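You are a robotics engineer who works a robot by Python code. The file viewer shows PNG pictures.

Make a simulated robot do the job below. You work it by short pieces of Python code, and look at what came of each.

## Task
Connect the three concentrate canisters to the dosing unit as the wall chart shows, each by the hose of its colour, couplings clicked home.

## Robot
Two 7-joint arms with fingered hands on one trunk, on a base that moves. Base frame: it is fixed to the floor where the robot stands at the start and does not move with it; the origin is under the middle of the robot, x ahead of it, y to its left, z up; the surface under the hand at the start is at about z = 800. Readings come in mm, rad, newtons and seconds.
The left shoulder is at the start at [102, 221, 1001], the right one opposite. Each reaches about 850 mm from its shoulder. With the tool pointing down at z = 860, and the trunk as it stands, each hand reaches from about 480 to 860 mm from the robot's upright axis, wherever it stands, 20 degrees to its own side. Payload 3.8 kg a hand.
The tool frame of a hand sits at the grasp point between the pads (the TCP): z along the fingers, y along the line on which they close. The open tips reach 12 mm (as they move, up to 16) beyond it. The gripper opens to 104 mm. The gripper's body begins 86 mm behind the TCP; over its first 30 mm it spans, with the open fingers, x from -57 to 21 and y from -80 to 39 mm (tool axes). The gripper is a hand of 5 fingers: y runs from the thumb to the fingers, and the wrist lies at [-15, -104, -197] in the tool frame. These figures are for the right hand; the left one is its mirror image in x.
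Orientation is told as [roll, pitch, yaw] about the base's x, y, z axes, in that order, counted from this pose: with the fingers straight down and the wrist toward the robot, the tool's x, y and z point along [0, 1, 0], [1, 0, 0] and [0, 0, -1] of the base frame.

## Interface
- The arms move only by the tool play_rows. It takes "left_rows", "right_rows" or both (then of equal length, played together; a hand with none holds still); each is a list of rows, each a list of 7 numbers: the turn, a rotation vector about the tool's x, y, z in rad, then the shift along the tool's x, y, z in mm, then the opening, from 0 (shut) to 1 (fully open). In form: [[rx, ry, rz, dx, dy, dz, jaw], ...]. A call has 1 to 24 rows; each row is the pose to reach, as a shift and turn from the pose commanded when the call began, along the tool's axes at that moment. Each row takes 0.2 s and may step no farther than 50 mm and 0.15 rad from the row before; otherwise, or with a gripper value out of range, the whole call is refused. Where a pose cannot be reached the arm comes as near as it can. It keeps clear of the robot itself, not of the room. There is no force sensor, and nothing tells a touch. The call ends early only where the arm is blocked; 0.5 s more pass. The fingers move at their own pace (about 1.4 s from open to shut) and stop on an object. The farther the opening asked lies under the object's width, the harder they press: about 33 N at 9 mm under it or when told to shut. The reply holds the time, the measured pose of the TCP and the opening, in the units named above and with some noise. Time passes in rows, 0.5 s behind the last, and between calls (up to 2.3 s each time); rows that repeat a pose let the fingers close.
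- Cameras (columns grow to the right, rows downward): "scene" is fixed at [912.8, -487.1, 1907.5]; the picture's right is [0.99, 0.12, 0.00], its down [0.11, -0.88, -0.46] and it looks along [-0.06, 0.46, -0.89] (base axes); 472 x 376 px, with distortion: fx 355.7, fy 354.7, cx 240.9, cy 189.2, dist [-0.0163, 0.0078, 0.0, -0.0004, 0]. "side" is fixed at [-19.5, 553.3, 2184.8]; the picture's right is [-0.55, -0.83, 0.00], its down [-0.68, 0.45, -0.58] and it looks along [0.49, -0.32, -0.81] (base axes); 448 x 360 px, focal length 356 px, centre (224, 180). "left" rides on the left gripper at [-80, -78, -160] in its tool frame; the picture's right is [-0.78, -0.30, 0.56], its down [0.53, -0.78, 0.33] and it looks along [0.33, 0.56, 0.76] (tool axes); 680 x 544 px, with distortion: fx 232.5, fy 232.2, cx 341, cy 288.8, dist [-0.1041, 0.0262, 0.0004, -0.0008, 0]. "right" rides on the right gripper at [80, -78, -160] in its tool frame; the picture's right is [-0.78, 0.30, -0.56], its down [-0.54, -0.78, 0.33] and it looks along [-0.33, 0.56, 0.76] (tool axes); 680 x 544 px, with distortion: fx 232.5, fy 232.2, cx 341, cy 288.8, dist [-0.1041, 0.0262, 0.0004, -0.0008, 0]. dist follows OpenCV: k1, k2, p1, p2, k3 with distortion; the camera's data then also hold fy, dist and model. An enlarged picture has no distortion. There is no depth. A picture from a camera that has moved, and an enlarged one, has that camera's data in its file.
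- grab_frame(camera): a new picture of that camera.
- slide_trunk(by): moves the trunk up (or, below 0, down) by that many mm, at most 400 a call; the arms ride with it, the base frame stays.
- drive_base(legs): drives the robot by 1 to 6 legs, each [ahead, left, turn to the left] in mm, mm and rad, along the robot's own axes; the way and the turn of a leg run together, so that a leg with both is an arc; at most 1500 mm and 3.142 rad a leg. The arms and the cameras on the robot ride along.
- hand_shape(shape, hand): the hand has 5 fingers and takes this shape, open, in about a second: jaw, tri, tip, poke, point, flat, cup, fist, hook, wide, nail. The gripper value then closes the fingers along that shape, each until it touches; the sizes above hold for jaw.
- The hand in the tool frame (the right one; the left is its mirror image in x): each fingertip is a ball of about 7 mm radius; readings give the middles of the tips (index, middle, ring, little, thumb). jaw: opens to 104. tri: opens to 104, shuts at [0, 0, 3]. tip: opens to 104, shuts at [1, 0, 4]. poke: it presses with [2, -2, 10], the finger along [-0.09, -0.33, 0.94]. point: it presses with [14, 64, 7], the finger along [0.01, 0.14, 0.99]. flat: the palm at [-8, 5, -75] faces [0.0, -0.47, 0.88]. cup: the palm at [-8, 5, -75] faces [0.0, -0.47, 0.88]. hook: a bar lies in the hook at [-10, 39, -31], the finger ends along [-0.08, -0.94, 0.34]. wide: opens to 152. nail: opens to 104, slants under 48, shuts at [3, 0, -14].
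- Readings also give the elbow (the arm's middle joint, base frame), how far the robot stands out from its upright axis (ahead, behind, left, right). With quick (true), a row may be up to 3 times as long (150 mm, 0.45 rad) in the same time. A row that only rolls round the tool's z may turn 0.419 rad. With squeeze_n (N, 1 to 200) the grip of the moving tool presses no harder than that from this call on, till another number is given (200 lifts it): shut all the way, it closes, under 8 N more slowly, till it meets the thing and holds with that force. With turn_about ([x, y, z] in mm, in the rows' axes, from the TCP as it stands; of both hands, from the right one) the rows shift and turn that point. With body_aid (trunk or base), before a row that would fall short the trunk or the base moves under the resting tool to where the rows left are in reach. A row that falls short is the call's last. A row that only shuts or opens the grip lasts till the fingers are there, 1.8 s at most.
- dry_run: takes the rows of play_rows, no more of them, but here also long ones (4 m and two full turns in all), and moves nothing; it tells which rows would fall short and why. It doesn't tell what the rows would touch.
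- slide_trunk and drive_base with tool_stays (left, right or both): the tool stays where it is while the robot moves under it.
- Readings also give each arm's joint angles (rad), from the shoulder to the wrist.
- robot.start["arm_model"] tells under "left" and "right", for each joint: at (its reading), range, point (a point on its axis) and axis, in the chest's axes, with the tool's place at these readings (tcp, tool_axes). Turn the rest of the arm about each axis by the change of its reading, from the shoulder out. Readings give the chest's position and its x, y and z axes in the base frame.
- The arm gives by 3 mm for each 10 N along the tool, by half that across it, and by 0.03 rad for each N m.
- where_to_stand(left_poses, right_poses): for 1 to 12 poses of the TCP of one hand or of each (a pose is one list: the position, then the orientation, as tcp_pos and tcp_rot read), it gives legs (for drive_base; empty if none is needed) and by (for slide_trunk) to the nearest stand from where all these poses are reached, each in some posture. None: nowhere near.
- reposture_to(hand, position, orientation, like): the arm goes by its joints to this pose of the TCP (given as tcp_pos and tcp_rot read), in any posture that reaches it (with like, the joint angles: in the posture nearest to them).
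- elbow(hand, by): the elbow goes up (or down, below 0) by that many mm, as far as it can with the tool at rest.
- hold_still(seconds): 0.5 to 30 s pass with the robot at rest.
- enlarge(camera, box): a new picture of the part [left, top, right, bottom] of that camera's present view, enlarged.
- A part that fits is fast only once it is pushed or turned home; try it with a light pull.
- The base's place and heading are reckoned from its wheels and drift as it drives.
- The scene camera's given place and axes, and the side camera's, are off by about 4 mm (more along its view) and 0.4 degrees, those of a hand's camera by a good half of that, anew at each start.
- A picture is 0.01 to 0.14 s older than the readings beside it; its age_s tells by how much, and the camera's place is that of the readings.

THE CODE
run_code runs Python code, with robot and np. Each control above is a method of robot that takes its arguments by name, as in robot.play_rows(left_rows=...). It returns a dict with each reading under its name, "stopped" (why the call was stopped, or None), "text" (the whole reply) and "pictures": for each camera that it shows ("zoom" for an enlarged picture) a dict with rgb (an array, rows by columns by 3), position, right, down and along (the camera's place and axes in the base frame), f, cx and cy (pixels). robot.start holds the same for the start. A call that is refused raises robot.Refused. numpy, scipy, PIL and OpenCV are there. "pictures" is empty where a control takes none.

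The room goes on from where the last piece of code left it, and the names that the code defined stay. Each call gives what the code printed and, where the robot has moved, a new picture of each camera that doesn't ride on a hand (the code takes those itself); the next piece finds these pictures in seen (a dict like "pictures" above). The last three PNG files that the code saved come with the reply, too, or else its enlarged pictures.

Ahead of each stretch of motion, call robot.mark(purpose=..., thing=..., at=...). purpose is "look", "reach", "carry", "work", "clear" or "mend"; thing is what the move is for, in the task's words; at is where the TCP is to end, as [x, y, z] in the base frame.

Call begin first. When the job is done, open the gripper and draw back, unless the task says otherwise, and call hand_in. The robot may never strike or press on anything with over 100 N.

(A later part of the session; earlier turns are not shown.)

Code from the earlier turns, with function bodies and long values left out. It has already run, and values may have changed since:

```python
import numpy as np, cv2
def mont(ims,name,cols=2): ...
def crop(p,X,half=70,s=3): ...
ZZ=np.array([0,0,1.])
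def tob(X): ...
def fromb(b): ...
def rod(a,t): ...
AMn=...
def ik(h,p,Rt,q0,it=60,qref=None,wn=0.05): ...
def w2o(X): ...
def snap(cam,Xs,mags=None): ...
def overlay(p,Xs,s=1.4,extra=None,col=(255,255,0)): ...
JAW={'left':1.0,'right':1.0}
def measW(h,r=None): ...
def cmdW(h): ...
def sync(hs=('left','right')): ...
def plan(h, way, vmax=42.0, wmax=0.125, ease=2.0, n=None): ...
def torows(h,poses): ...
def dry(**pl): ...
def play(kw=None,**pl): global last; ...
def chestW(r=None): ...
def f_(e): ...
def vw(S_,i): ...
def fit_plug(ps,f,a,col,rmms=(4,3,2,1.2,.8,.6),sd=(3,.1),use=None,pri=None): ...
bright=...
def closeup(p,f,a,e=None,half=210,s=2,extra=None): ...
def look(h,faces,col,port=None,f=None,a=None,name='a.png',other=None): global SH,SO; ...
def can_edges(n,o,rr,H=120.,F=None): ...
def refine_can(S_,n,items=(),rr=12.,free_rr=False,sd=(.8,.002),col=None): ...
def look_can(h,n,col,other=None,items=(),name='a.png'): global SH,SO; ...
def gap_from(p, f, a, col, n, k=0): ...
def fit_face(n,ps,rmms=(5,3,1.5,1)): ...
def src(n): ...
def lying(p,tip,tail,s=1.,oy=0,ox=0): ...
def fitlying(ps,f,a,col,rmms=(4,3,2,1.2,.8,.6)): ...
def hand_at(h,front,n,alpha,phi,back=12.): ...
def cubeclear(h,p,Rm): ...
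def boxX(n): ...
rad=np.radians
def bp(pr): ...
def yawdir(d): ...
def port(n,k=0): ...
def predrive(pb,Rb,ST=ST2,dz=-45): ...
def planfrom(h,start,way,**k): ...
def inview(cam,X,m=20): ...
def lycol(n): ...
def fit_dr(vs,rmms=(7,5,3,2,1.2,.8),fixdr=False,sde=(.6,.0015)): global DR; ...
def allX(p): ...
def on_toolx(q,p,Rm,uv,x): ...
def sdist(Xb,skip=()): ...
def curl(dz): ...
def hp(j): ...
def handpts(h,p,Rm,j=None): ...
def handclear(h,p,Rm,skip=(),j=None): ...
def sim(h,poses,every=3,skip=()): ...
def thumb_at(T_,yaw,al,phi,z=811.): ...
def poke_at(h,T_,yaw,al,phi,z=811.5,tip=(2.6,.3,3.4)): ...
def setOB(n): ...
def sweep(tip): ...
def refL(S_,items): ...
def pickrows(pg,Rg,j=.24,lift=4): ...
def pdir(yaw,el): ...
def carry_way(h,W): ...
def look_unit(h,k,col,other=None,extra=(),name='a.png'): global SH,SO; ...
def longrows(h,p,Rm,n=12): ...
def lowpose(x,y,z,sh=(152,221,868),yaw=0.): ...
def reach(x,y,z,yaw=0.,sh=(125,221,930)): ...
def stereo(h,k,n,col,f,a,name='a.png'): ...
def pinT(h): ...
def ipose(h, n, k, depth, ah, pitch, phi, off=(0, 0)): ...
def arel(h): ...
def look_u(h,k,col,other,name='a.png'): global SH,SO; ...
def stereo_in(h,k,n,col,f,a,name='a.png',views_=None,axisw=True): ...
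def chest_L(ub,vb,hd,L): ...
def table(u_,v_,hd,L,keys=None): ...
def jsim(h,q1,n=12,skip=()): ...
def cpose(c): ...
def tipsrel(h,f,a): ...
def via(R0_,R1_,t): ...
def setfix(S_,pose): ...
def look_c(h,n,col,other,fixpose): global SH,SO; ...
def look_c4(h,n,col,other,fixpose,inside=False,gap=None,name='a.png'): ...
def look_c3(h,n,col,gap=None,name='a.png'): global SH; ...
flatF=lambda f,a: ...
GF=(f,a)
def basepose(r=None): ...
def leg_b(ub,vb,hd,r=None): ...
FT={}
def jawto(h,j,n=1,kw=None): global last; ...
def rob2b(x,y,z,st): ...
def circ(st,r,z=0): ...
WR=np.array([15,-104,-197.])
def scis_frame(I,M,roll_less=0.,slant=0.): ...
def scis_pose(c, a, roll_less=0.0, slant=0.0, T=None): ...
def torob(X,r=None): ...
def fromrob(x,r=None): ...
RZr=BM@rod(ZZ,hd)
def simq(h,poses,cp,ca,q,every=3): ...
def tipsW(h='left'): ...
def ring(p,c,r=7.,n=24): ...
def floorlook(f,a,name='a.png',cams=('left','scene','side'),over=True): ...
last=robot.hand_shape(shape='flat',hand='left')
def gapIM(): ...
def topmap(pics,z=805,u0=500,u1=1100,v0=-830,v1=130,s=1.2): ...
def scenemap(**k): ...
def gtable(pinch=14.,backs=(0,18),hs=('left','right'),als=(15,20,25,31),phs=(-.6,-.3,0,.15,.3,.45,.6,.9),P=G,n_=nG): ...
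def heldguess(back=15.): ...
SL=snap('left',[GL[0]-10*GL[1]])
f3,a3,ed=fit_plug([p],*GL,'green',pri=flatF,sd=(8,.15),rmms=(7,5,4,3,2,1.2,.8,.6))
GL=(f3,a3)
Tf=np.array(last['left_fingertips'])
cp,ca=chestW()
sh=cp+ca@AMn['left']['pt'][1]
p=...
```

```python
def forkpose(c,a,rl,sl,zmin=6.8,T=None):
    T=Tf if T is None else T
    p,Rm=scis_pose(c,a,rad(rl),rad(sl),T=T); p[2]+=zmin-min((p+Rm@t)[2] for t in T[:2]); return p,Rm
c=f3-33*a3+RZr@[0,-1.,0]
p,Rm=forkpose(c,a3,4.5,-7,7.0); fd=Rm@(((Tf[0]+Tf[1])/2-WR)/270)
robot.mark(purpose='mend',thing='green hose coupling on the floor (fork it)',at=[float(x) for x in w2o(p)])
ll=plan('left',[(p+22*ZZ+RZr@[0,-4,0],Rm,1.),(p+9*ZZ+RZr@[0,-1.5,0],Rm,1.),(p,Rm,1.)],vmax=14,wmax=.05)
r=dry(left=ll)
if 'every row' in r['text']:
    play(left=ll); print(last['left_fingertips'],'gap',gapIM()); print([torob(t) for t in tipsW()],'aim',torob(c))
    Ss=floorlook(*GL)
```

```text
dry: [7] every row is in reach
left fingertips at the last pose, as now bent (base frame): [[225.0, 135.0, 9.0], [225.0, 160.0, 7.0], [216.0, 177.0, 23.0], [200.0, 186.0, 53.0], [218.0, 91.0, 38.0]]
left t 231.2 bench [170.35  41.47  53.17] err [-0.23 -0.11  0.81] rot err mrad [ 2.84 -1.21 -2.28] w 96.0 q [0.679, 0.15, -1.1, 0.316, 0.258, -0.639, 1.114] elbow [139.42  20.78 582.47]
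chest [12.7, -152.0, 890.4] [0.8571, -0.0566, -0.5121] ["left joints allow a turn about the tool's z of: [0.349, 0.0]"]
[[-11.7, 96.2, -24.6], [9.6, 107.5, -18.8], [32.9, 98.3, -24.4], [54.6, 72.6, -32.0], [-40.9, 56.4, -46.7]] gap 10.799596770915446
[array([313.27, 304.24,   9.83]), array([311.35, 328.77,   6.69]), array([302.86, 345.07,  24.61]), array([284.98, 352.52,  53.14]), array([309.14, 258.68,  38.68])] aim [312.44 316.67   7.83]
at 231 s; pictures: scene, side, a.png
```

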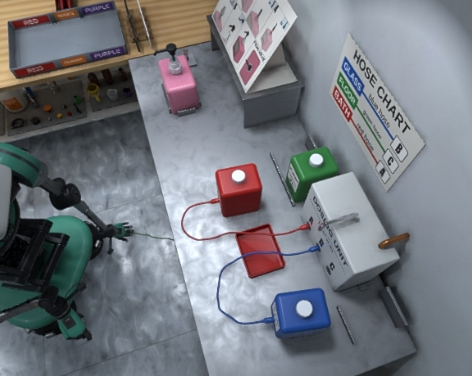

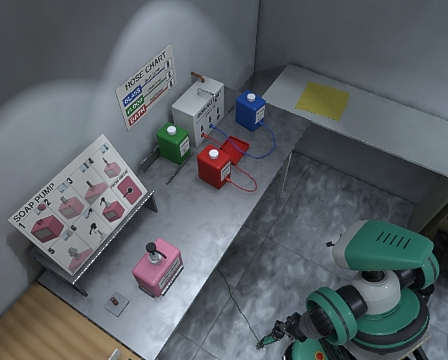

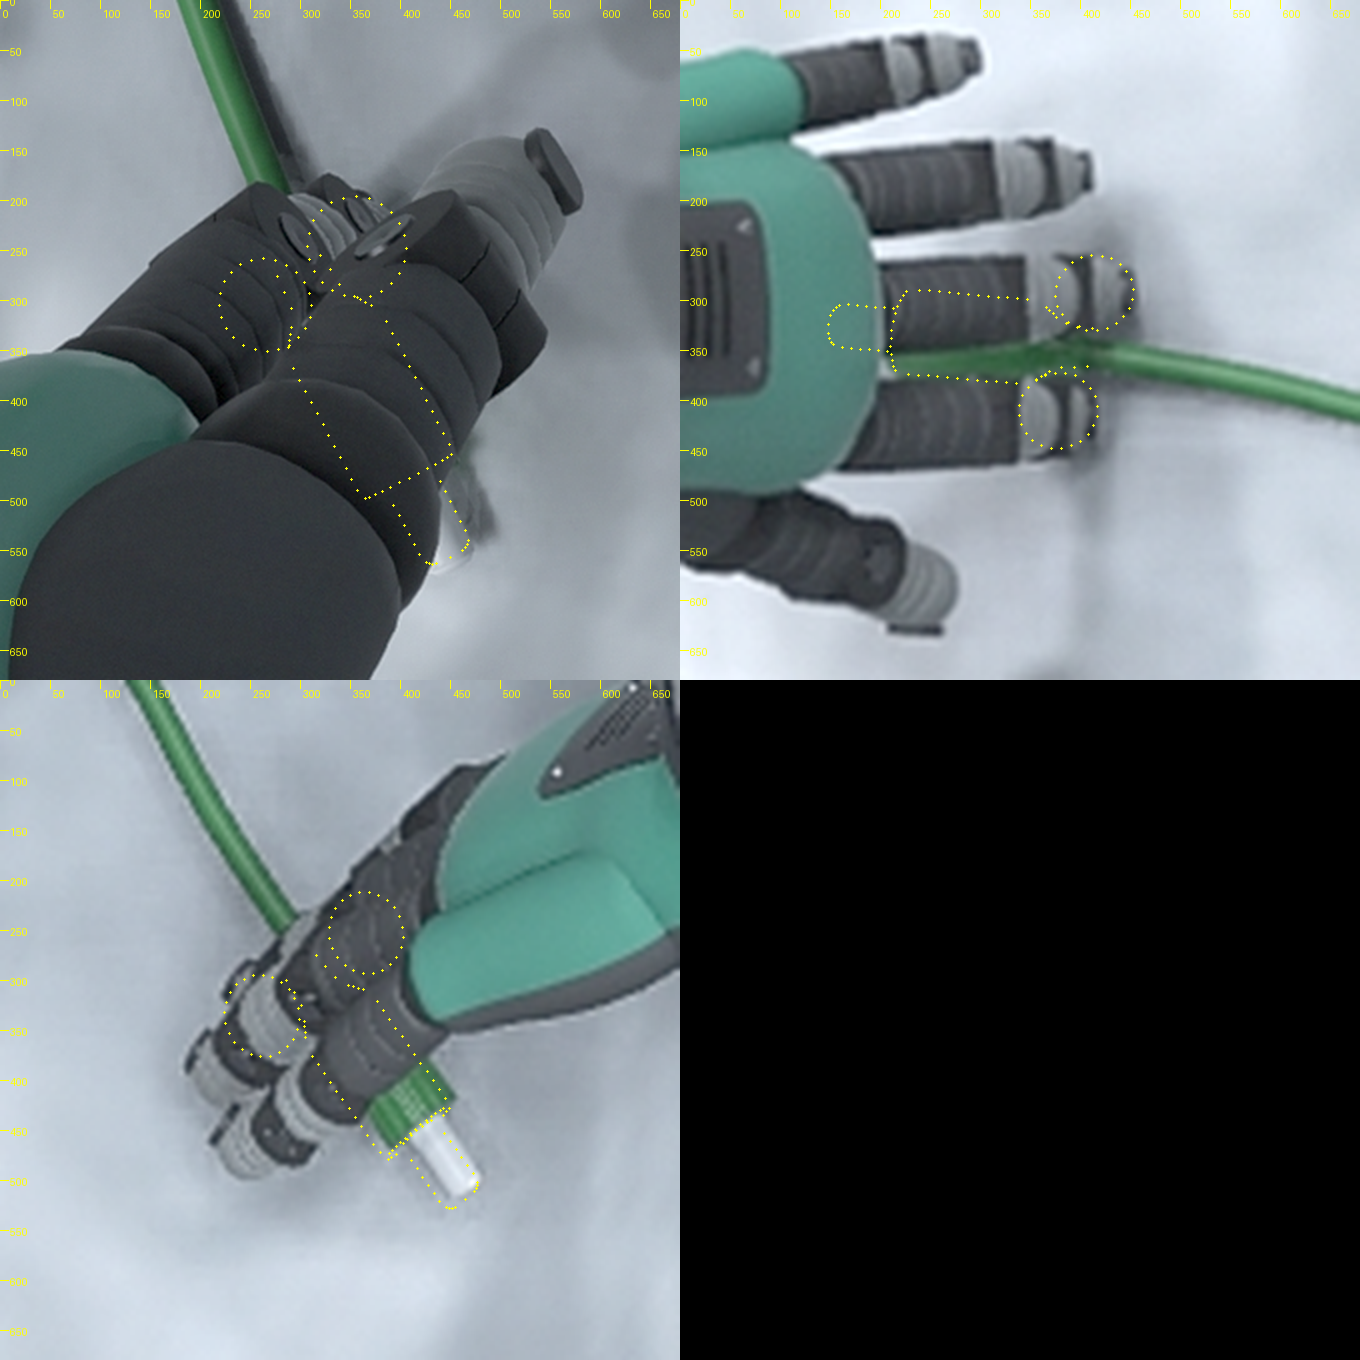

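```python
Tf=np.array(last['left_fingertips']); cp,ca=chestW(); sh=cp+ca@AMn['left']['pt'][1]
for adv in (22,30):
  for rl,sl in ((2,-2),(3,-2),(4,-2),(5,-2),(2,-5),(3,-5),(4,-5),(3,0),(4,0),(5,0)):
    p,Rm=forkpose(c+adv*a3,a3,rl,sl,6.7)
    ll=plan('left',[(p,Rm,1.)],n=4)
    print(adv,rl,sl,'wrist',torob(p+Rm@WR),'d %.1f'%np.linalg.norm(p+Rm@WR-sh),[float(round((p+Rm@t)[2],1)) for t in Tf[:2]],robot.dry_run(left_rows=torows('left',ll))['text'].split('\n')[0][:110])
```

```text
22 2 -2 wrist [291.79 201.95 253.38] d 632.0 [7.6, 6.7] left hand would fall short: row 2, 3, 4 (row 2: the arm is stretched; short by 4.0 mm and 0.035 rad; no clear 
22 3 -2 wrist [291.35 206.25 255.52] d 629.7 [8.0, 6.7] left hand would fall short: row 3, 4 (row 3: the arm is stretched; short by 6.0 mm and 0.052 rad; no clear pos
22 4 -2 wrist [290.91 210.58 257.58] d 627.5 [8.4, 6.7] left hand would fall short: row 3, 4 (row 3: the arm is stretched; short by 6.0 mm and 0.035 rad; no clear pos
22 5 -2 wrist [290.47 214.94 259.57] d 625.4 [8.9, 6.7] every row is in reach
22 2 -5 wrist [278.97 200.83 252.59] d 630.2 [7.6, 6.7] left hand would fall short: row 3, 4 (row 3: the arm is stretched; short by 8.0 mm and 0.035 rad; no clear pos
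22 3 -5 wrist [278.42 205.11 254.72] d 627.8 [8.0, 6.7] left hand would fall short: row 3, 4 (row 3: the arm is stretched; short by 8.0 mm and 0.035 rad; no clear pos
22 4 -5 wrist [277.89 209.43 256.78] d 625.6 [8.4, 6.7] every row is in reach
22 3 0 wrist [299.98 207.   255.67] d 631.4 [8.0, 6.7] left hand would fall short: row 3, 4 (row 3: the arm is stretched; short by 7.0 mm and 0.07 rad; no clear post
22 4 0 wrist [299.61 211.34 257.74] d 629.2 [8.4, 6.7] left hand would fall short: row 3, 4 (row 3: the arm is stretched; short by 6.0 mm and 0.052 rad; no clear pos
22 5 0 wrist [299.23 215.7  259.72] d 627.1 [8.9, 6.7] every row is in reach
30 2 -2 wrist [283.82 201.25 253.38] d 630.4 [7.6, 6.7] left hand would fall short: row 3, 4 (row 3: the arm is stretched; short by 10.0 mm and 0.052 rad; no clear po
30 3 -2 wrist [283.38 205.55 255.52] d 628.0 [8.0, 6.7] left hand would fall short: row 3, 4 (row 3: the arm is stretched; short by 8.0 mm and 0.035 rad; no clear pos
30 4 -2 wrist [282.94 209.88 257.58] d 625.8 [8.4, 6.7] every row is in reach
30 5 -2 wrist [282.5  214.24 259.57] d 623.7 [8.9, 6.7] every row is in reach
30 2 -5 wrist [271.   200.13 252.59] d 628.7 [7.6, 6.7] left hand would fall short: row 3, 4 (row 3: the arm is stretched; short by 11.0 mm and 0.035 rad; no clear po
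30 3 -5 wrist [270.46 204.41 254.72] d 626.3 [8.0, 6.7] every row is in reach
30 4 -5 wrist [269.92 208.73 256.78] d 624.1 [8.4, 6.7] every row is in reach
30 3 0 wrist [292.02 206.31 255.67] d 629.7 [8.0, 6.7] left hand would fall short: row 3, 4 (row 3: the arm is stretched; short by 9.0 mm and 0.052 rad; no clear pos
30 4 0 wrist [291.64 210.64 257.74] d 627.5 [8.4, 6.7] left hand would fall short: row 3, 4 (row 3: the arm is stretched; short by 5.0 mm and 0.035 rad; no clear pos
30 5 0 wrist [291.26 215.   259.72] d 625.4 [8.9, 6.7] every row is in reach
at 231 s; pictures: scene, side
```

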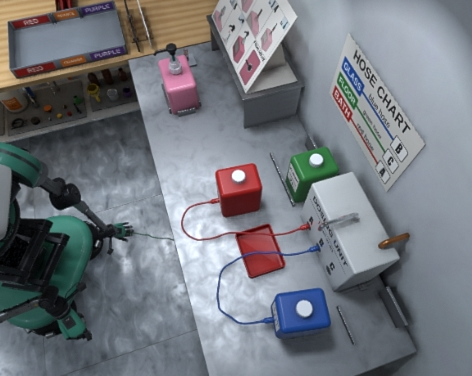

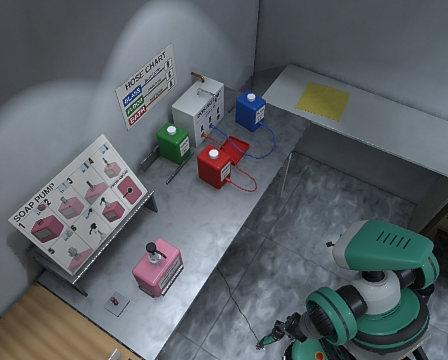

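```python
p,Rm=forkpose(c+30*a3,a3,4.3,-4,6.5)
ll=plan('left',[(p,Rm,1.)],n=5)
r=dry(left=ll)
if 'every row' in r['text']:
    play(left=ll); print(last['left_fingertips'],'gap',gapIM()); print([torob(t) for t in tipsW()])
    Tw=tipsW(); fg=(Tw[0]+Tw[1])/2+29.3*a3; fg[2]=7.85
    Ss=floorlook(fg,a3)
```

```text
dry: [5] every row is in reach
left fingertips at the last pose, as now bent (base frame): [[195.0, 134.0, 8.0], [194.0, 160.0, 7.0], [187.0, 175.0, 26.0], [173.0, 183.0, 56.0], [190.0, 88.0, 35.0]]
left t 232.9 bench [144.53  48.25  55.37] err [ 0.14 -2.13  0.08] rot err mrad [ 1.17 -1.29  2.95] w 0.2 q [0.679, 0.084, -1.131, 0.223, 0.257, -0.674, 1.134] elbow [129.33   4.5  581.47]
chest [13.0, -151.9, 889.9] [0.8566, -0.0566, -0.5129] ["left joints allow a turn about the tool's z of: [0.524, 0.0]"]
[[-11.7, 96.2, -24.6], [11.0, 107.2, -20.5], [32.9, 98.3, -24.4], [54.3, 74.3, -32.6], [-40.9, 56.4, -46.7]] gap 11.55582125465742
[array([284.71, 300.25,   8.57]), array([283.32, 325.77,   8.67]), array([275.18, 340.27,  25.92]), array([260.61, 346.73,  55.03]), array([282.32, 253.33,  35.37])]
at 233 s; pictures: scene, side, a.png
```

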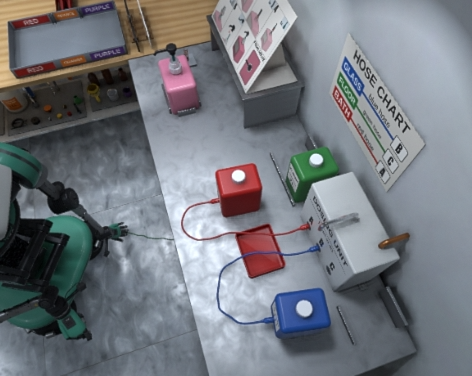

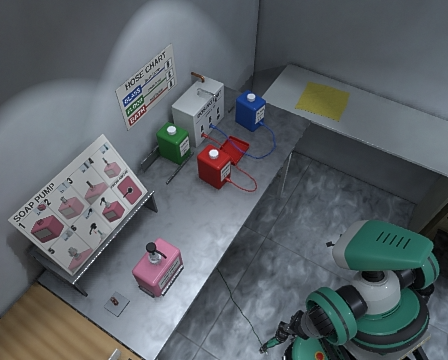

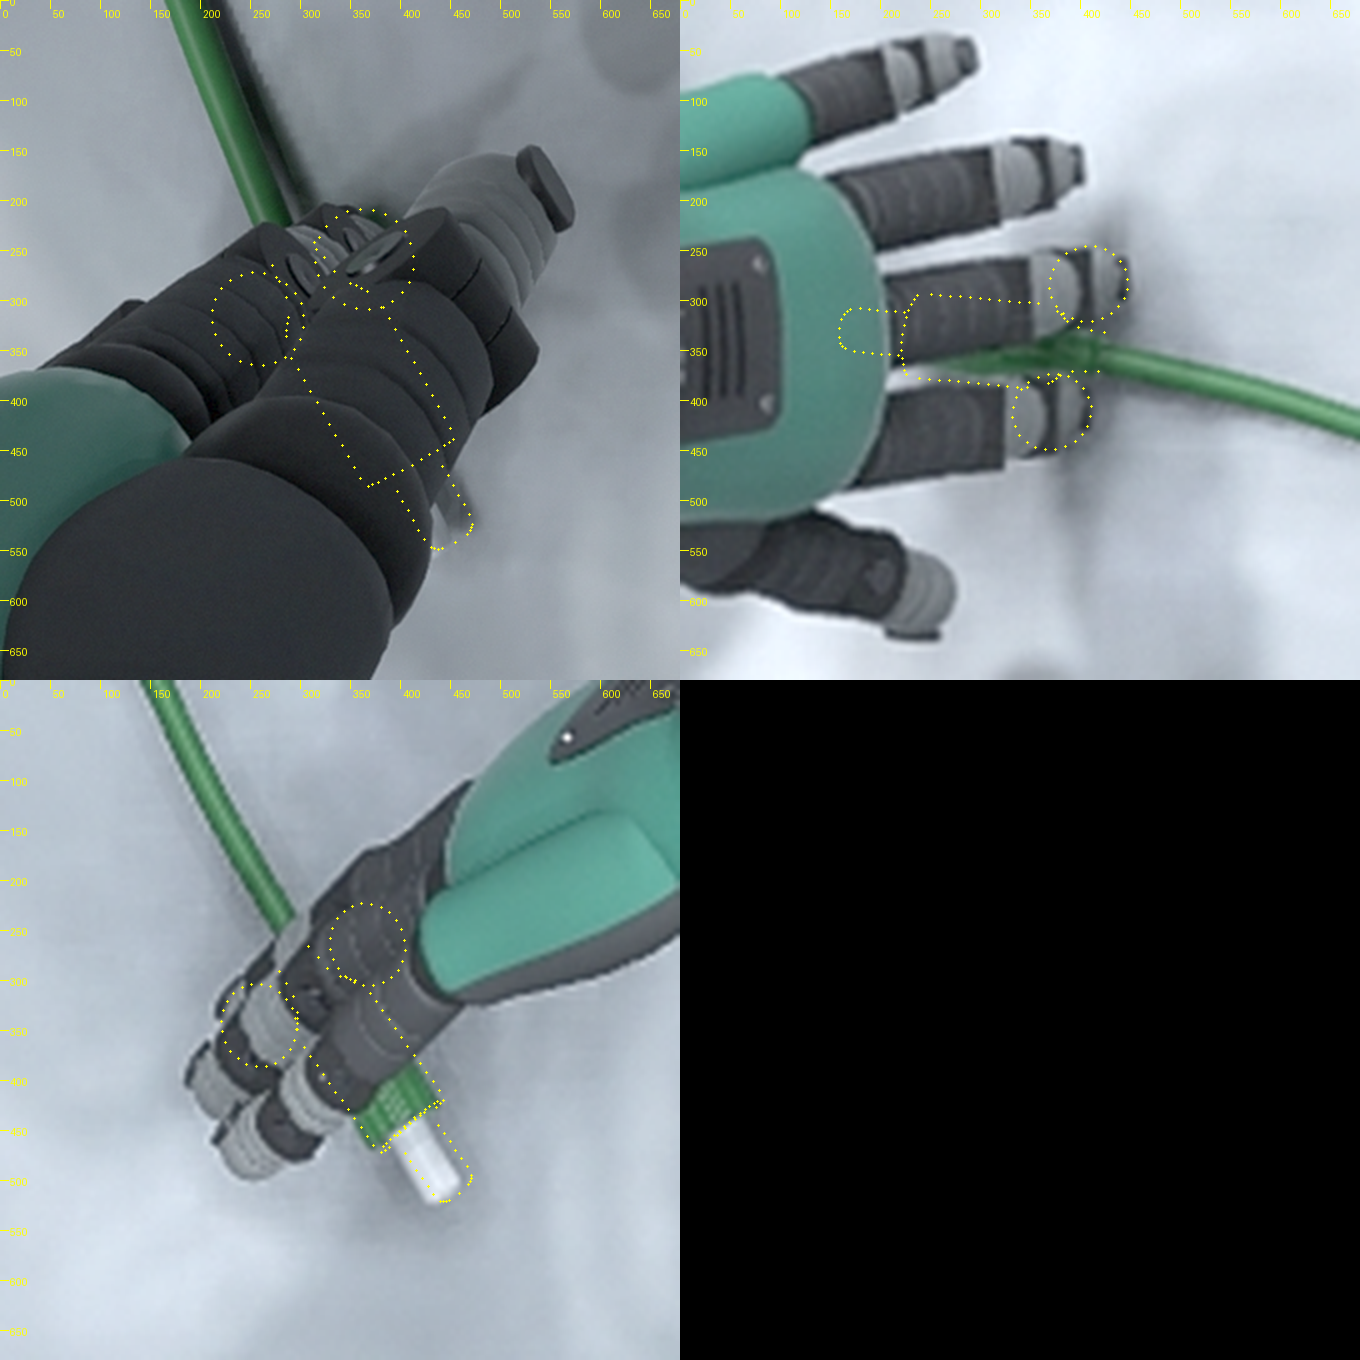

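```python
last=robot.hand_shape(shape='hook',hand='left'); JAW['left']=1.; sync()
print(last['time_s'],last['stopped'],last['left_gripper_width'],last['left_fingertips'],'gap',gapIM()); print([torob(t) for t in tipsW()])
def plainlook(c,name='a.png',cams=('left','scene','side'),mag=None):
    Ss={}; ims=[]
    for cam in cams:
        hand=cam in('left','right')
        Ss[cam]=snap(cam,[c],[(mag or 2.5) if hand else 6]); p=vw(Ss[cam],0)
        q=crop(bright(p,1.5),c,*((270,1) if hand else (110,3))); ims.append(overlay(q,np.vstack([ring(q,t) for t in tipsW()[:2]]),1.25 if hand else 1))
    mont(ims,name); return Ss
Tw=tipsW(); Ss=plainlook((Tw[0]+Tw[1])/2)
```

```text
233.9 None 40.0 [[-7.6, 36.3, -14.1], [9.7, 41.2, -8.5], [28.3, 33.8, -13.9], [47.5, 25.5, -27.9], [-49.1, 49.6, -42.2]] gap 4.832418856854261
[array([237.74, 277.19,  39.65]), array([232.69, 295.33,  40.21]), array([227.47, 307.46,  56.2 ]), array([227.81, 318.6 ,  78.76]), array([276.62, 243.55,  32.92])]
at 234 s; pictures: scene, side, a.png
```

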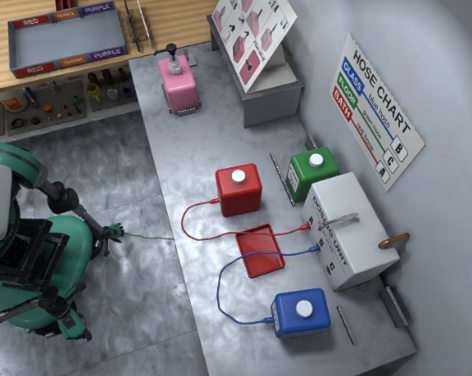

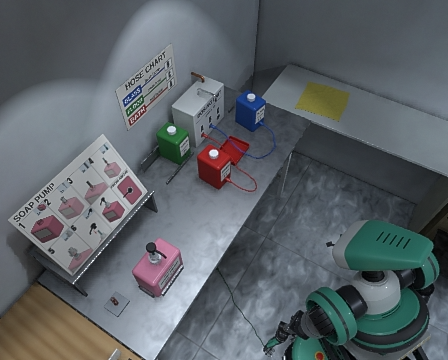

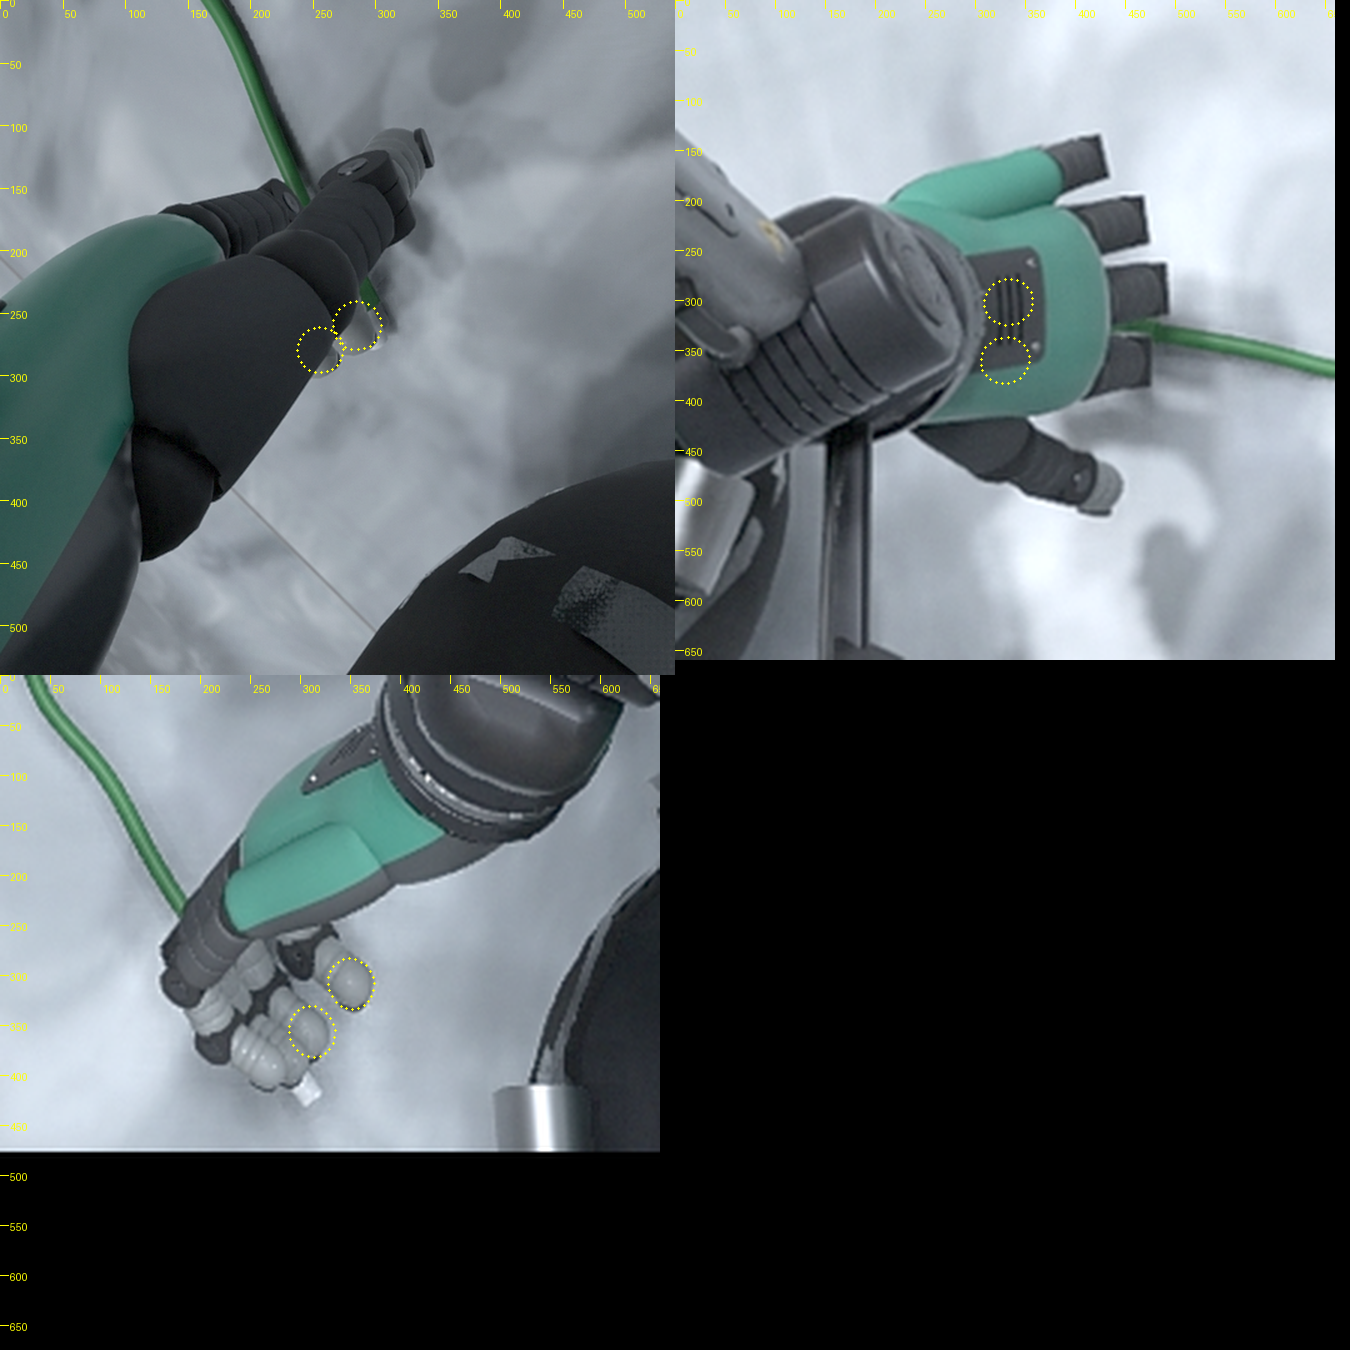

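```python
FT['hook',1.]=np.array(last['left_fingertips'])
FT['wide',1.]=np.array([[-6,83,-15],[10,83,-13],[28,83,-17.5],[43,78,-38],[0,-83,-14.]])
def pairpose(c,nw,T,pair=(1,2),roll_less=0.,sig=0.,zmin=None):
    # c: middle between the pair's tips; nw: horizontal direction the palm faces; sig: tips trail (dorsal) by this angle
    A_,B_=T[pair[0]],T[pair[1]]; mid,e1,d,n=scis_frame(A_,B_)
    Ft=np.stack([n,d,np.cross(n,d)],1); Fw=np.stack([nw,-ZZ,np.cross(nw,-ZZ)],1); Rm=Fw@Ft.T
    fd=Rm@(mid-WR); lat_=fd-ZZ*fd[2]-nw*(fd@nw); ax=np.cross(lat_,-ZZ); ax/=np.linalg.norm(ax)
    Rm=rod(np.cross(ZZ,nw),sig)@rod(ax,roll_less)@Rm; p=c-Rm@mid
    if zmin is not None: p[2]+=zmin-min((p+Rm@A_)[2],(p+Rm@B_)[2])
    return p,Rm
fg=fromrob([239,309,7.85]); ag=a3.copy()
cp,ca=chestW(); sh=cp+ca@AMn['left']['pt'][1]; Tc=FT['cup',1.]
for rl,sg in ((2,10),(4,10),(6,10),(4,6),(2,6)):
    p,Rm=pairpose(fg-8*ag,-ag,Tc,(1,2),rad(rl),rad(sg),6.5)
    print(rl,sg,'wrist',torob(p+Rm@WR),'d %.1f'%np.linalg.norm(p+Rm@WR-sh),'cup',[torob(p+Rm@t).round(1) for t in Tc[1:3]],'wide',[torob(p+Rm@t).round(1) for t in FT['wide',1.][[1,2,4]]],'cam',torob(p+Rm@[-80,-78,-160]).round())
p,Rm=pairpose(fg-8*ag,-ag,Tc,(1,2),rad(5),rad(10),6.5)
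p0,R0_=cmdW('left')
def about_wrist(w,Rm): return w-Rm@WR,Rm
w0=p0+R0_@WR; w1=p+Rm@WR
Rup=rod(ZZ,0)@pairpose(fg,a3,Tc,(0,1),rad(20))[1]
way=[(*about_wrist(w0+RZr@[35,5,30],R0_),1.),(*about_wrist(fromrob([350,240,330]),rod(ZZ,rad(35))@Rup),1.),(*about_wrist(fromrob([360,245,345]),rod(ZZ,rad(100))@Rup),1.),(*about_wrist(w1+RZr@[35,0,70],rod(ZZ,rad(-15))@Rm),1.),(*about_wrist(w1+RZr@[15,0,50],Rm),1.)]
ll=plan('left',way,wmax=.145,ease=1.)
print(len(ll)); simq('left',ll,cp,ca,last['left_joint angles'],2)
```

```text
2 10 wrist [298.57 235.49 261.91] d 624.3 cup [array([245.5, 325. ,   6.5]), array([248.4, 294.4,   7.6])] wide [array([272.7, 317.2,  13.9]), array([267.2, 299.6,  12.4]), array([400.1, 278.5, 113.5])] cam [316. 338. 245.]
4 10 wrist [298.19 244.57 264.98] d 621.5 cup [array([245.4, 325. ,   6.5]), array([248.5, 294.4,   8.6])] wide [array([272.7, 317.6,  14.2]), array([267.2, 299.9,  13.3]), array([399.9, 283.1, 115.5])] cam [315. 346. 244.]
6 10 wrist [297.76 253.73 267.74] d 619.1 cup [array([245.4, 325. ,   6.5]), array([248.6, 294.4,   9.7])] wide [array([272.6, 318. ,  14.6]), array([267.3, 300.2,  14.2]), array([399.7, 287.7, 117.3])] cam [314. 355. 244.]
4 6 wrist [280.19 242.99 267.53] d 615.1 cup [array([245.5, 325. ,   6.5]), array([248.4, 294.4,   8.6])] wide [array([272.2, 317.5,  16.1]), array([266.8, 299.8,  14.6]), array([392.1, 282.4, 125.7])] cam [299. 345. 249.]
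2 6 wrist [280.75 233.92 264.42] d 618.0 cup [array([245.6, 325. ,   6.5]), array([248.4, 294.4,   7.6])] wide [array([272.2, 317.2,  15.7]), array([266.8, 299.5,  13.7]), array([392.3, 277.8, 123.7])] cam [300. 336. 249.]
23
left 0 [218. 273.  68.] e0.0 [ 0.64  0.23 -1.13  0.53  0.26 -0.83  1.15] lim0.49 elb [199. 265. 582.] wr [291. 212. 271.]
left 2 [252. 252. 100.] e0.0 [ 0.6   0.41 -1.03  0.88  0.39 -0.96  1.16] lim0.81 elb [189. 315. 593.] wr [328. 224. 309.]
left 4 [278. 207. 115.] e0.0 [ 0.57  0.43 -0.91  0.97  0.55 -0.93  1.2 ] lim0.83 elb [184. 323. 595.] wr [348. 227. 326.]
left 6 [299. 172. 123.] e0.0 [ 0.53  0.42 -0.81  0.99  0.72 -0.85  1.22] lim0.82 elb [174. 324. 594.] wr [351. 237. 331.]
left 8 [318. 160. 129.] e0.0 [ 0.48  0.42 -0.72  1.04  0.73 -0.82  1.43] lim0.82 elb [162. 324. 594.] wr [348. 240. 336.]
left 10 [346. 158. 134.] e0.0 [ 0.45  0.4  -0.63  1.06  0.72 -0.79  1.65] lim0.80 elb [155. 320. 593.] wr [352. 243. 341.]
left 12 [376. 162. 138.] e0.0 [ 0.43  0.36 -0.54  1.07  0.68 -0.77  1.87] lim0.76 elb [150. 313. 590.] wr [359. 245. 344.]
left 14 [401. 170. 139.] e0.0 [ 0.4   0.32 -0.46  1.08  0.62 -0.73  2.11] lim0.72 elb [144. 303. 587.] wr [360. 245. 346.]
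left 16 [411. 200. 137.] e0.0 [ 0.35  0.27 -0.37  1.13  0.33 -0.74  2.49] lim0.51 elb [129. 291. 585.] wr [353. 237. 350.]
left 18 [406. 256. 132.] e0.0 [ 0.3   0.22 -0.25  1.13  0.07 -0.75  2.79] lim0.21 elb [116. 281. 585.] wr [342. 248. 347.]
left 20 [390. 298. 124.] e0.0 [ 0.29  0.09 -0.05  1.07 -0.21 -0.75  3.  ] lim0.00 elb [113. 247. 580.] wr [332. 250. 335.]
left 22 [360. 308. 106.] e0.0 [ 0.32 -0.11  0.28  0.98 -0.4  -0.66  3.  ] lim0.00 elb [120. 201. 579.] wr [313. 249. 317.]
at 234 s; pictures: none, as the robot has not moved
```

```python
r=dry(left=ll)
if 'every row' in r['text']:
    robot.mark(purpose='mend',thing='green hose coupling on the floor (turn the hand for a firmer scissor grip)',at=[float(x) for x in w2o(ll[-1][0])])
    play(left=ll)
    last=robot.hand_shape(shape='cup',hand='left'); JAW['left']=1.; sync(); print(last['left_fingertips']); print([torob(t) for t in tipsW()])
    Ss=floorlook(fg,ag)
```

```text
dry: [23] left hand would fall short: row 23 (row 23: the arm would meet the robot's body; short by 15.0 mm and 0.087 rad; another posture of the arm reaches the last pose; with body_aid the robot looks for a place from which the rows are in reach)
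left fingertips at the last pose, as now bent (base frame): [[236.0, 155.0, 97.0], [233.0, 140.0, 85.0], [230.0, 119.0, 90.0], [225.0, 99.0, 102.0], [217.0, 197.0, 119.0]]
at 234 s; pictures: scene, side
```

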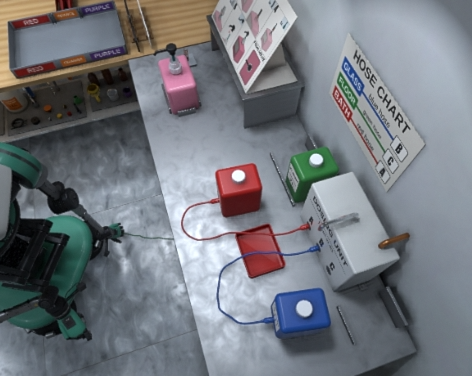

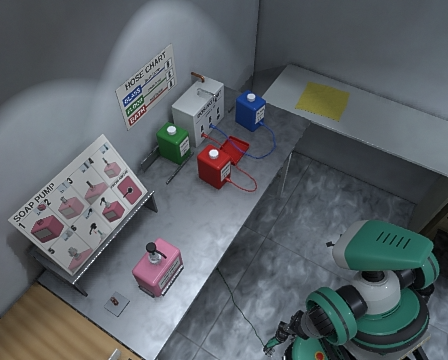

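```python
pK,RK=pairpose(fg-8*ag,-ag,Tc,(1,2),rad(4),rad(10),6.5)
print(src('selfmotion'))
lo,hi=AMn['left']['rng'].T
for dz in (0,60):
    pp=pK+dz*ZZ+RZr@[dz*.3,0,0]
    for q0 in ([.6,.2,-1.,.6,0.,-.7,3.],[.6,.2,-1.,.6,0.,-.7,-2.9],[.6,.2,-1.,.6,2.5,.7,0.5],[.6,.2,-1.,.6,-2.5,.7,0.5],[.6,.2,-.5,.6,-.5,-.7,2.8],[.6,.2,-1.5,.6,1,-.7,2.8],[.6,.2,-2.,.6,1.5,-.7,2.8]):
        q,e,ps=ik('left',ca.T@(pp-cp),ca.T@RK,q0,it=100); print(dz,'e%.1f'%e,q,'lim%.2f'%np.minimum(q-lo,hi-q).min(),'elb',torob(cp+ca@ps[3]).round())
print(last['left_joint angles'])
```

```text
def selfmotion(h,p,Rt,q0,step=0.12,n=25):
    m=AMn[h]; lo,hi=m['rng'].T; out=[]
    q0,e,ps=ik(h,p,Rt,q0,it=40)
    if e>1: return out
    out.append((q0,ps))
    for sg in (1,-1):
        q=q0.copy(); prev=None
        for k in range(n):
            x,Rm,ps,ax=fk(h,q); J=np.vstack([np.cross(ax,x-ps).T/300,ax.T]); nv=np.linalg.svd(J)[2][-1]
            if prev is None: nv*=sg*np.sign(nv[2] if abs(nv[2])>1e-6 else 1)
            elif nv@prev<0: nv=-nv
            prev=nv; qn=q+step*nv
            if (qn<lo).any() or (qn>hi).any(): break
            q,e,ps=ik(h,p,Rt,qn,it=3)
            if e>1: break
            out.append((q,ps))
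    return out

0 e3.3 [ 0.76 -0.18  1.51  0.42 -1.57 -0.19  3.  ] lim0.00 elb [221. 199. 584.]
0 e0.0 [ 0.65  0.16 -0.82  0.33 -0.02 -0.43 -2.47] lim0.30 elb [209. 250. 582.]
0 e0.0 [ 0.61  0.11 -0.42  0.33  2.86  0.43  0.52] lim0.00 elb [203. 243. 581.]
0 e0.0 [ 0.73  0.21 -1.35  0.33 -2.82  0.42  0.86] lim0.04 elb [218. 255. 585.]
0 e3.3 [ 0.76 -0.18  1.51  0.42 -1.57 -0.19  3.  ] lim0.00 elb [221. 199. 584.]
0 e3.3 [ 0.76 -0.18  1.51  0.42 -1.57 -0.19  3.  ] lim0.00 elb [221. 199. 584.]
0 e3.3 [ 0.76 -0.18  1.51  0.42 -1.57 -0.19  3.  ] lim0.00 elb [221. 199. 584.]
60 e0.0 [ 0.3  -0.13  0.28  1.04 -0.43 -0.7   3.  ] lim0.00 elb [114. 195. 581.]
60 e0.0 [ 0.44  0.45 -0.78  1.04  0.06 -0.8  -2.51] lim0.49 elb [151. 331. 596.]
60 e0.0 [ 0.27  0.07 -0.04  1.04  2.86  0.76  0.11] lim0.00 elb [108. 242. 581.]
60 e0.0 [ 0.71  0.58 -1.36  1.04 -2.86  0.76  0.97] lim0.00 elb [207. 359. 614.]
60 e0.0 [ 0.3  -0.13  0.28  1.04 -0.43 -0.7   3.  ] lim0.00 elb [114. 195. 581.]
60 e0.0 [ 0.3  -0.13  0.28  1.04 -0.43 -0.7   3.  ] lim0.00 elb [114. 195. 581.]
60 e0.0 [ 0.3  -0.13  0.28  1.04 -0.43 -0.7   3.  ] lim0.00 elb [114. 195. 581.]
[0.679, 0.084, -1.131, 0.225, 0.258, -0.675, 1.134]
at 234 s; pictures: none, as the robot has not moved
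```

```python
w1=pK+RK@WR
wayA=[(*about_wrist(w0+RZr@[45,10,30],R0_),1.),(*about_wrist(fromrob([375,250,340]),rod(ZZ,rad(-30))@Rup),1.),(*about_wrist(fromrob([385,255,350]),rod(ZZ,rad(-95))@Rup),1.)]
llA=plan('left',wayA,wmax=.145,ease=1.)
wayB=[(*about_wrist(fromrob([365,255,340]),via(rod(ZZ,rad(-150))@Rup,rod(ZZ,rad(30))@RK,.5)),1.),(*about_wrist(w1+RZr@[15,0,50],RK),1.)]
llB=planfrom('left',llA[-1],wayB,wmax=.145,ease=1.)
q=simq('left',llA,cp,ca,last['left_joint angles'],3); simq('left',llB,cp,ca,q,3)
print('cam',[torob(p+Rm@[-80,-78,-160]).round().tolist() for p,Rm,j in (llA+llB)[::3]])
r=dry(left=llA)
if 'every row' in r['text']:
    robot.mark(purpose='mend',thing='green hose coupling on the floor (turn the hand for a firmer scissor grip)',at=[float(x) for x in w2o(llB[-1][0])])
    play(left=llA); r=dry(left=llB)
    if 'every row' in r['text']:
        play(left=llB)
        last=robot.hand_shape(shape='cup',hand='left'); JAW['left']=1.; sync(); print(last['left_fingertips']); print([torob(t) for t in tipsW()])
        Ss=floorlook(fg,ag)
```

```text
left 0 [219. 273.  66.] e0.0 [ 0.66  0.21 -1.12  0.47  0.26 -0.8   1.14] lim0.43 elb [203. 257. 582.] wr [292. 212. 268.]
left 3 [273. 269. 116.] e0.0 [ 0.66  0.47 -1.1   0.94  0.45 -0.96  0.79] lim0.87 elb [202. 331. 600.] wr [349. 231. 323.]
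left 6 [297. 268. 136.] e0.0 [ 0.72  0.52 -1.14  1.    0.66 -0.93  0.32] lim0.93 elb [218. 346. 610.] wr [379. 244. 342.]
left 9 [323. 286. 141.] e0.0 [ 0.8   0.52 -1.25  1.01  0.59 -0.93  0.05] lim0.93 elb [233. 345. 614.] wr [389. 231. 348.]
left 12 [350. 316. 144.] e0.0 [ 0.85  0.56 -1.35  1.03  0.54 -0.88 -0.23] lim0.96 elb [242. 354. 621.] wr [389. 239. 350.]
left 14 [363. 338. 144.] e0.0 [ 0.87  0.6  -1.41  1.04  0.51 -0.82 -0.38] lim1.00 elb [244. 364. 627.] wr [385. 255. 350.]
left 0 [368. 337. 144.] e0.0 [ 0.88  0.59 -1.43  1.03  0.52 -0.81 -0.44] lim1.00 elb [247. 363. 628.] wr [386. 253. 350.]
left 3 [388. 332. 141.] e0.0 [ 0.94  0.58 -1.54  1.02  0.54 -0.76 -0.79] lim0.98 elb [258. 358. 630.] wr [386. 246. 348.]
left 6 [396. 326. 135.] e0.0 [ 0.98  0.58 -1.66  1.02  0.56 -0.69 -1.12] lim0.91 elb [264. 359. 633.] wr [375. 247. 344.]
left 9 [396. 323. 127.] e0.0 [ 1.02  0.58 -1.79  1.01  0.58 -0.63 -1.45] lim0.77 elb [270. 359. 636.] wr [361. 254. 337.]
left 12 [376. 313. 114.] e0.0 [ 1.03  0.54 -1.94  0.99  0.54 -0.63 -1.71] lim0.63 elb [272. 349. 631.] wr [332. 248. 323.]
left 14 [361. 306. 106.] e0.0 [ 1.02  0.51 -2.01  0.97  0.5  -0.63 -1.81] lim0.56 elb [270. 342. 627.] wr [313. 244. 315.]
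cam [[304.0, 146.0, 187.0], [341.0, 151.0, 256.0], [339.0, 160.0, 293.0], [319.0, 170.0, 298.0], [300.0, 211.0, 301.0], [293.0, 251.0, 302.0], [296.0, 282.0, 306.0], [304.0, 316.0, 307.0], [320.0, 347.0, 306.0], [329.0, 351.0, 300.0]]
dry: [15] every row is in reach
left fingertips at the last pose, as now bent (base frame): [[273.0, 133.0, 124.0], [291.0, 137.0, 118.0], [310.0, 140.0, 128.0], [327.0, 138.0, 145.0], [238.0, 96.0, 129.0]]
left t 237.4 bench [318.27  32.77 143.47] err [-0.48  0.04 -0.5 ] rot err mrad [3.14 2.46 4.28] w 40.0 q [0.84, 0.592, -1.349, 1.035, 0.494, -0.833, -0.41] elbow [221.17 114.22 624.57]
chest [13.0, -151.9, 889.9] [0.8566, -0.0566, -0.5129] ["left joints allow a turn about the tool's z of: [0.698, -1.571]"]
dry: [15] every row is in reach
left fingertips at the last pose, as now bent (base frame): [[237.0, 153.0, 100.0], [235.0, 138.0, 89.0], [232.0, 118.0, 92.0], [225.0, 97.0, 104.0], [218.0, 195.0, 121.0]]
left t 240.9 bench [300.57   5.9  106.07] err [-1.19 -0.3   0.39] rot err mrad [-4.04 -1.56 -3.02] w 40.0 q [1.009, 0.518, -1.979, 0.972, 0.476, -0.63, -1.82] elbow [235.88  81.74 626.27]
chest [12.8, -151.9, 890.4] [0.8571, -0.0566, -0.5121] ["left joints allow a turn about the tool's z of: [0.698, -1.745]"]
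[[-18.5, 98.4, -26.8], [9.4, 108.8, -22.0], [37.1, 96.5, -24.5], [62.4, 73.5, -36.0], [-54.1, 41.2, -36.0]]
[array([270.25, 346.94,  72.74]), array([261.36, 323.37,  56.16]), array([265.16, 293.3 ,  58.7 ]), array([271.75, 261.84,  75.08]), array([313.07, 365.17, 122.32])]
at 242 s; pictures: scene, side, a.png
```

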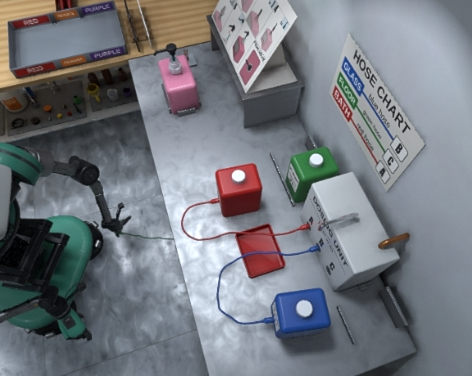

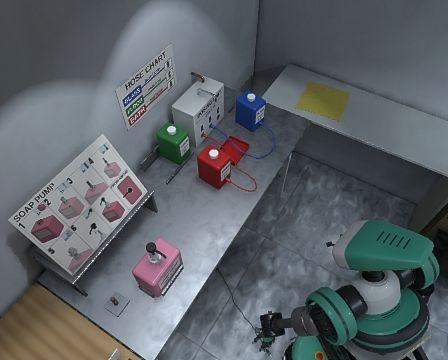

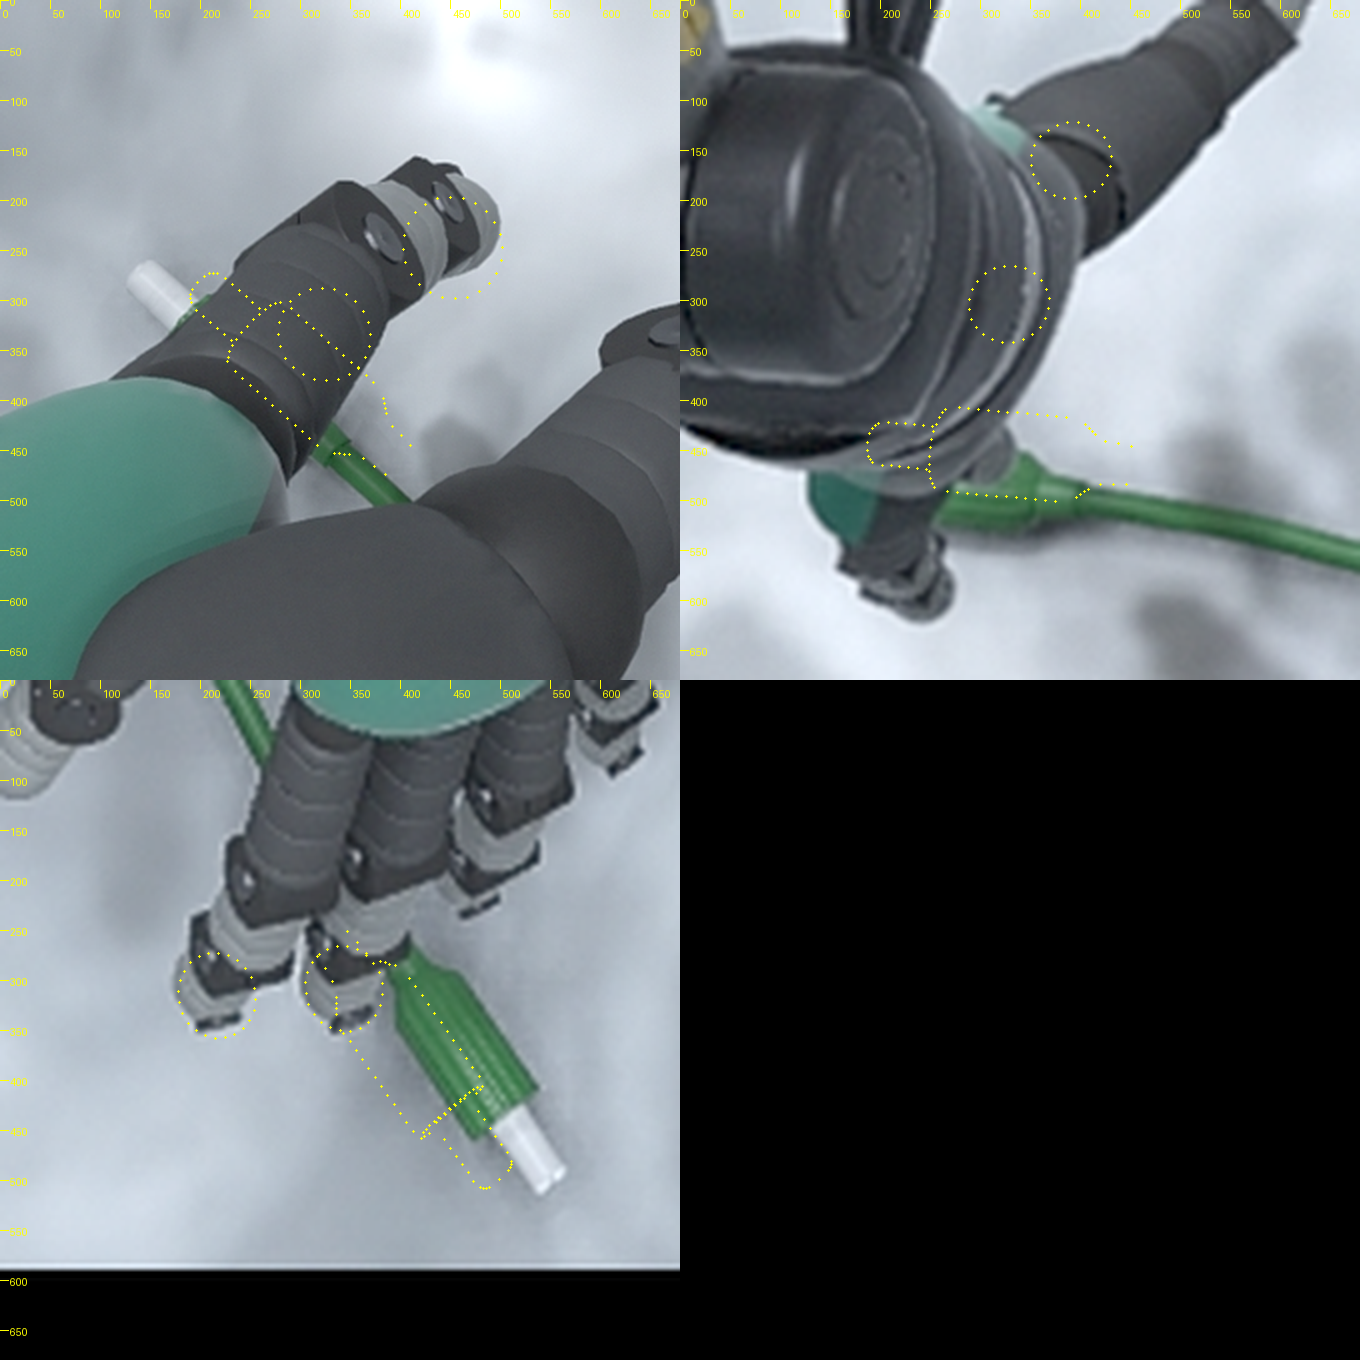

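```python
pS=vw(Ss['side'],0); pLc=vw(Ss['left'],0)
OFFS=GL0off=fromb([236.64,52.38,7.85])-GF[0]; OFFS[2]=0
fs,as_,ed=fit_plug([pS],fg+RZr@[-7,-7,0]-OFFS,ag,'green',pri=flatF,sd=(6,.15),rmms=(5,4,3,2,1.2,.8))
print('side',torob(fs+OFFS),np.degrees(np.arctan2(*(RZr.T@as_)[1::-1])))
fl,al,ed=fit_plug([pLc],fs+OFFS,as_,'green',pri=flatF,sd=(2,.04),rmms=(3,2,1.2,.8))
print('left',torob(fl),np.degrees(np.arctan2(*(RZr.T@al)[1::-1])))
mont([closeup(pLc,fs+OFFS,as_,half=170,s=2),closeup(pLc,fl,al,half=170,s=2),closeup(pS,fs,as_,half=68,s=5)],'a.png')
Tc=np.array(last['left_fingertips'])
for rl,sg in ((2,10),(4,10),(3,12),(2,8),(4,14)):
    p,Rm=pairpose(fs+OFFS-8*as_,-as_,Tc,(1,2),rad(rl),rad(sg),6.0)
    ll=plan('left',[(p,Rm,1.)],n=5)
    print(rl,sg,'wrist',torob(p+Rm@WR),'d %.1f'%np.linalg.norm(p+Rm@WR-sh),'cup',[torob(p+Rm@t).round(1) for t in Tc[1:3]],'wide',[torob(p+Rm@t).round(1) for t in FT['wide',1.][[1,2]]],robot.dry_run(left_rows=torows('left',ll))['text'].split('\n')[0][:130])
```

```text
plug fit n [70] med 0.01 sd [0.27 0.35 0.32 1.12 0.36]
side [231.35 302.81   7.84] -176.46006218302392
plug fit n [32] med 0.01 sd [0.2  0.24 0.31 0.56 0.35]
left [229.07 301.93   7.85] -175.70382719836175
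2 10 wrist [289.   224.81 260.16] d 623.8 cup [array([238.3, 318.5,   6. ]), array([240.4, 288.1,   7. ])] wide [array([263.3, 310.1,  13.4]), array([256.8, 292.8,  11.8])] every row is in reach
4 10 wrist [288.91 233.86 263.33] d 620.8 cup [array([238.2, 318.4,   6. ]), array([240.5, 288.2,   8.1])] wide [array([263.2, 310.5,  13.7]), array([256.8, 293.1,  12.7])] every row is in reach
3 12 wrist [297.82 229.87 260.05] d 625.9 cup [array([238.2, 318.4,   6. ]), array([240.4, 288.2,   7.6])] wide [array([263.5, 310.3,  12.7]), array([257. , 293. ,  11.6])] left hand would fall short: row 5 (row 5: the arm is stretched; short by 4.0 mm and 0.0 rad; no clear posture reaches the last pos
2 8 wrist [280.14 224.26 261.57] d 620.6 cup [array([238.3, 318.5,   6. ]), array([240.3, 288.1,   7.1])] wide [array([263. , 310.1,  14.2]), array([256.6, 292.8,  12.4])] every row is in reach
4 14 wrist [306.65 234.96 259.53] d 628.5 cup [array([238.1, 318.4,   6. ]), array([240.5, 288.2,   8.1])] wide [array([263.6, 310.5,  12. ]), array([257.2, 293.1,  11.5])] left hand would fall short: row 5 (row 5: the arm is stretched; short by 7.0 mm and 0.017 rad; no clear posture reaches the last p
at 242 s; pictures: scene, side, a.png
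```

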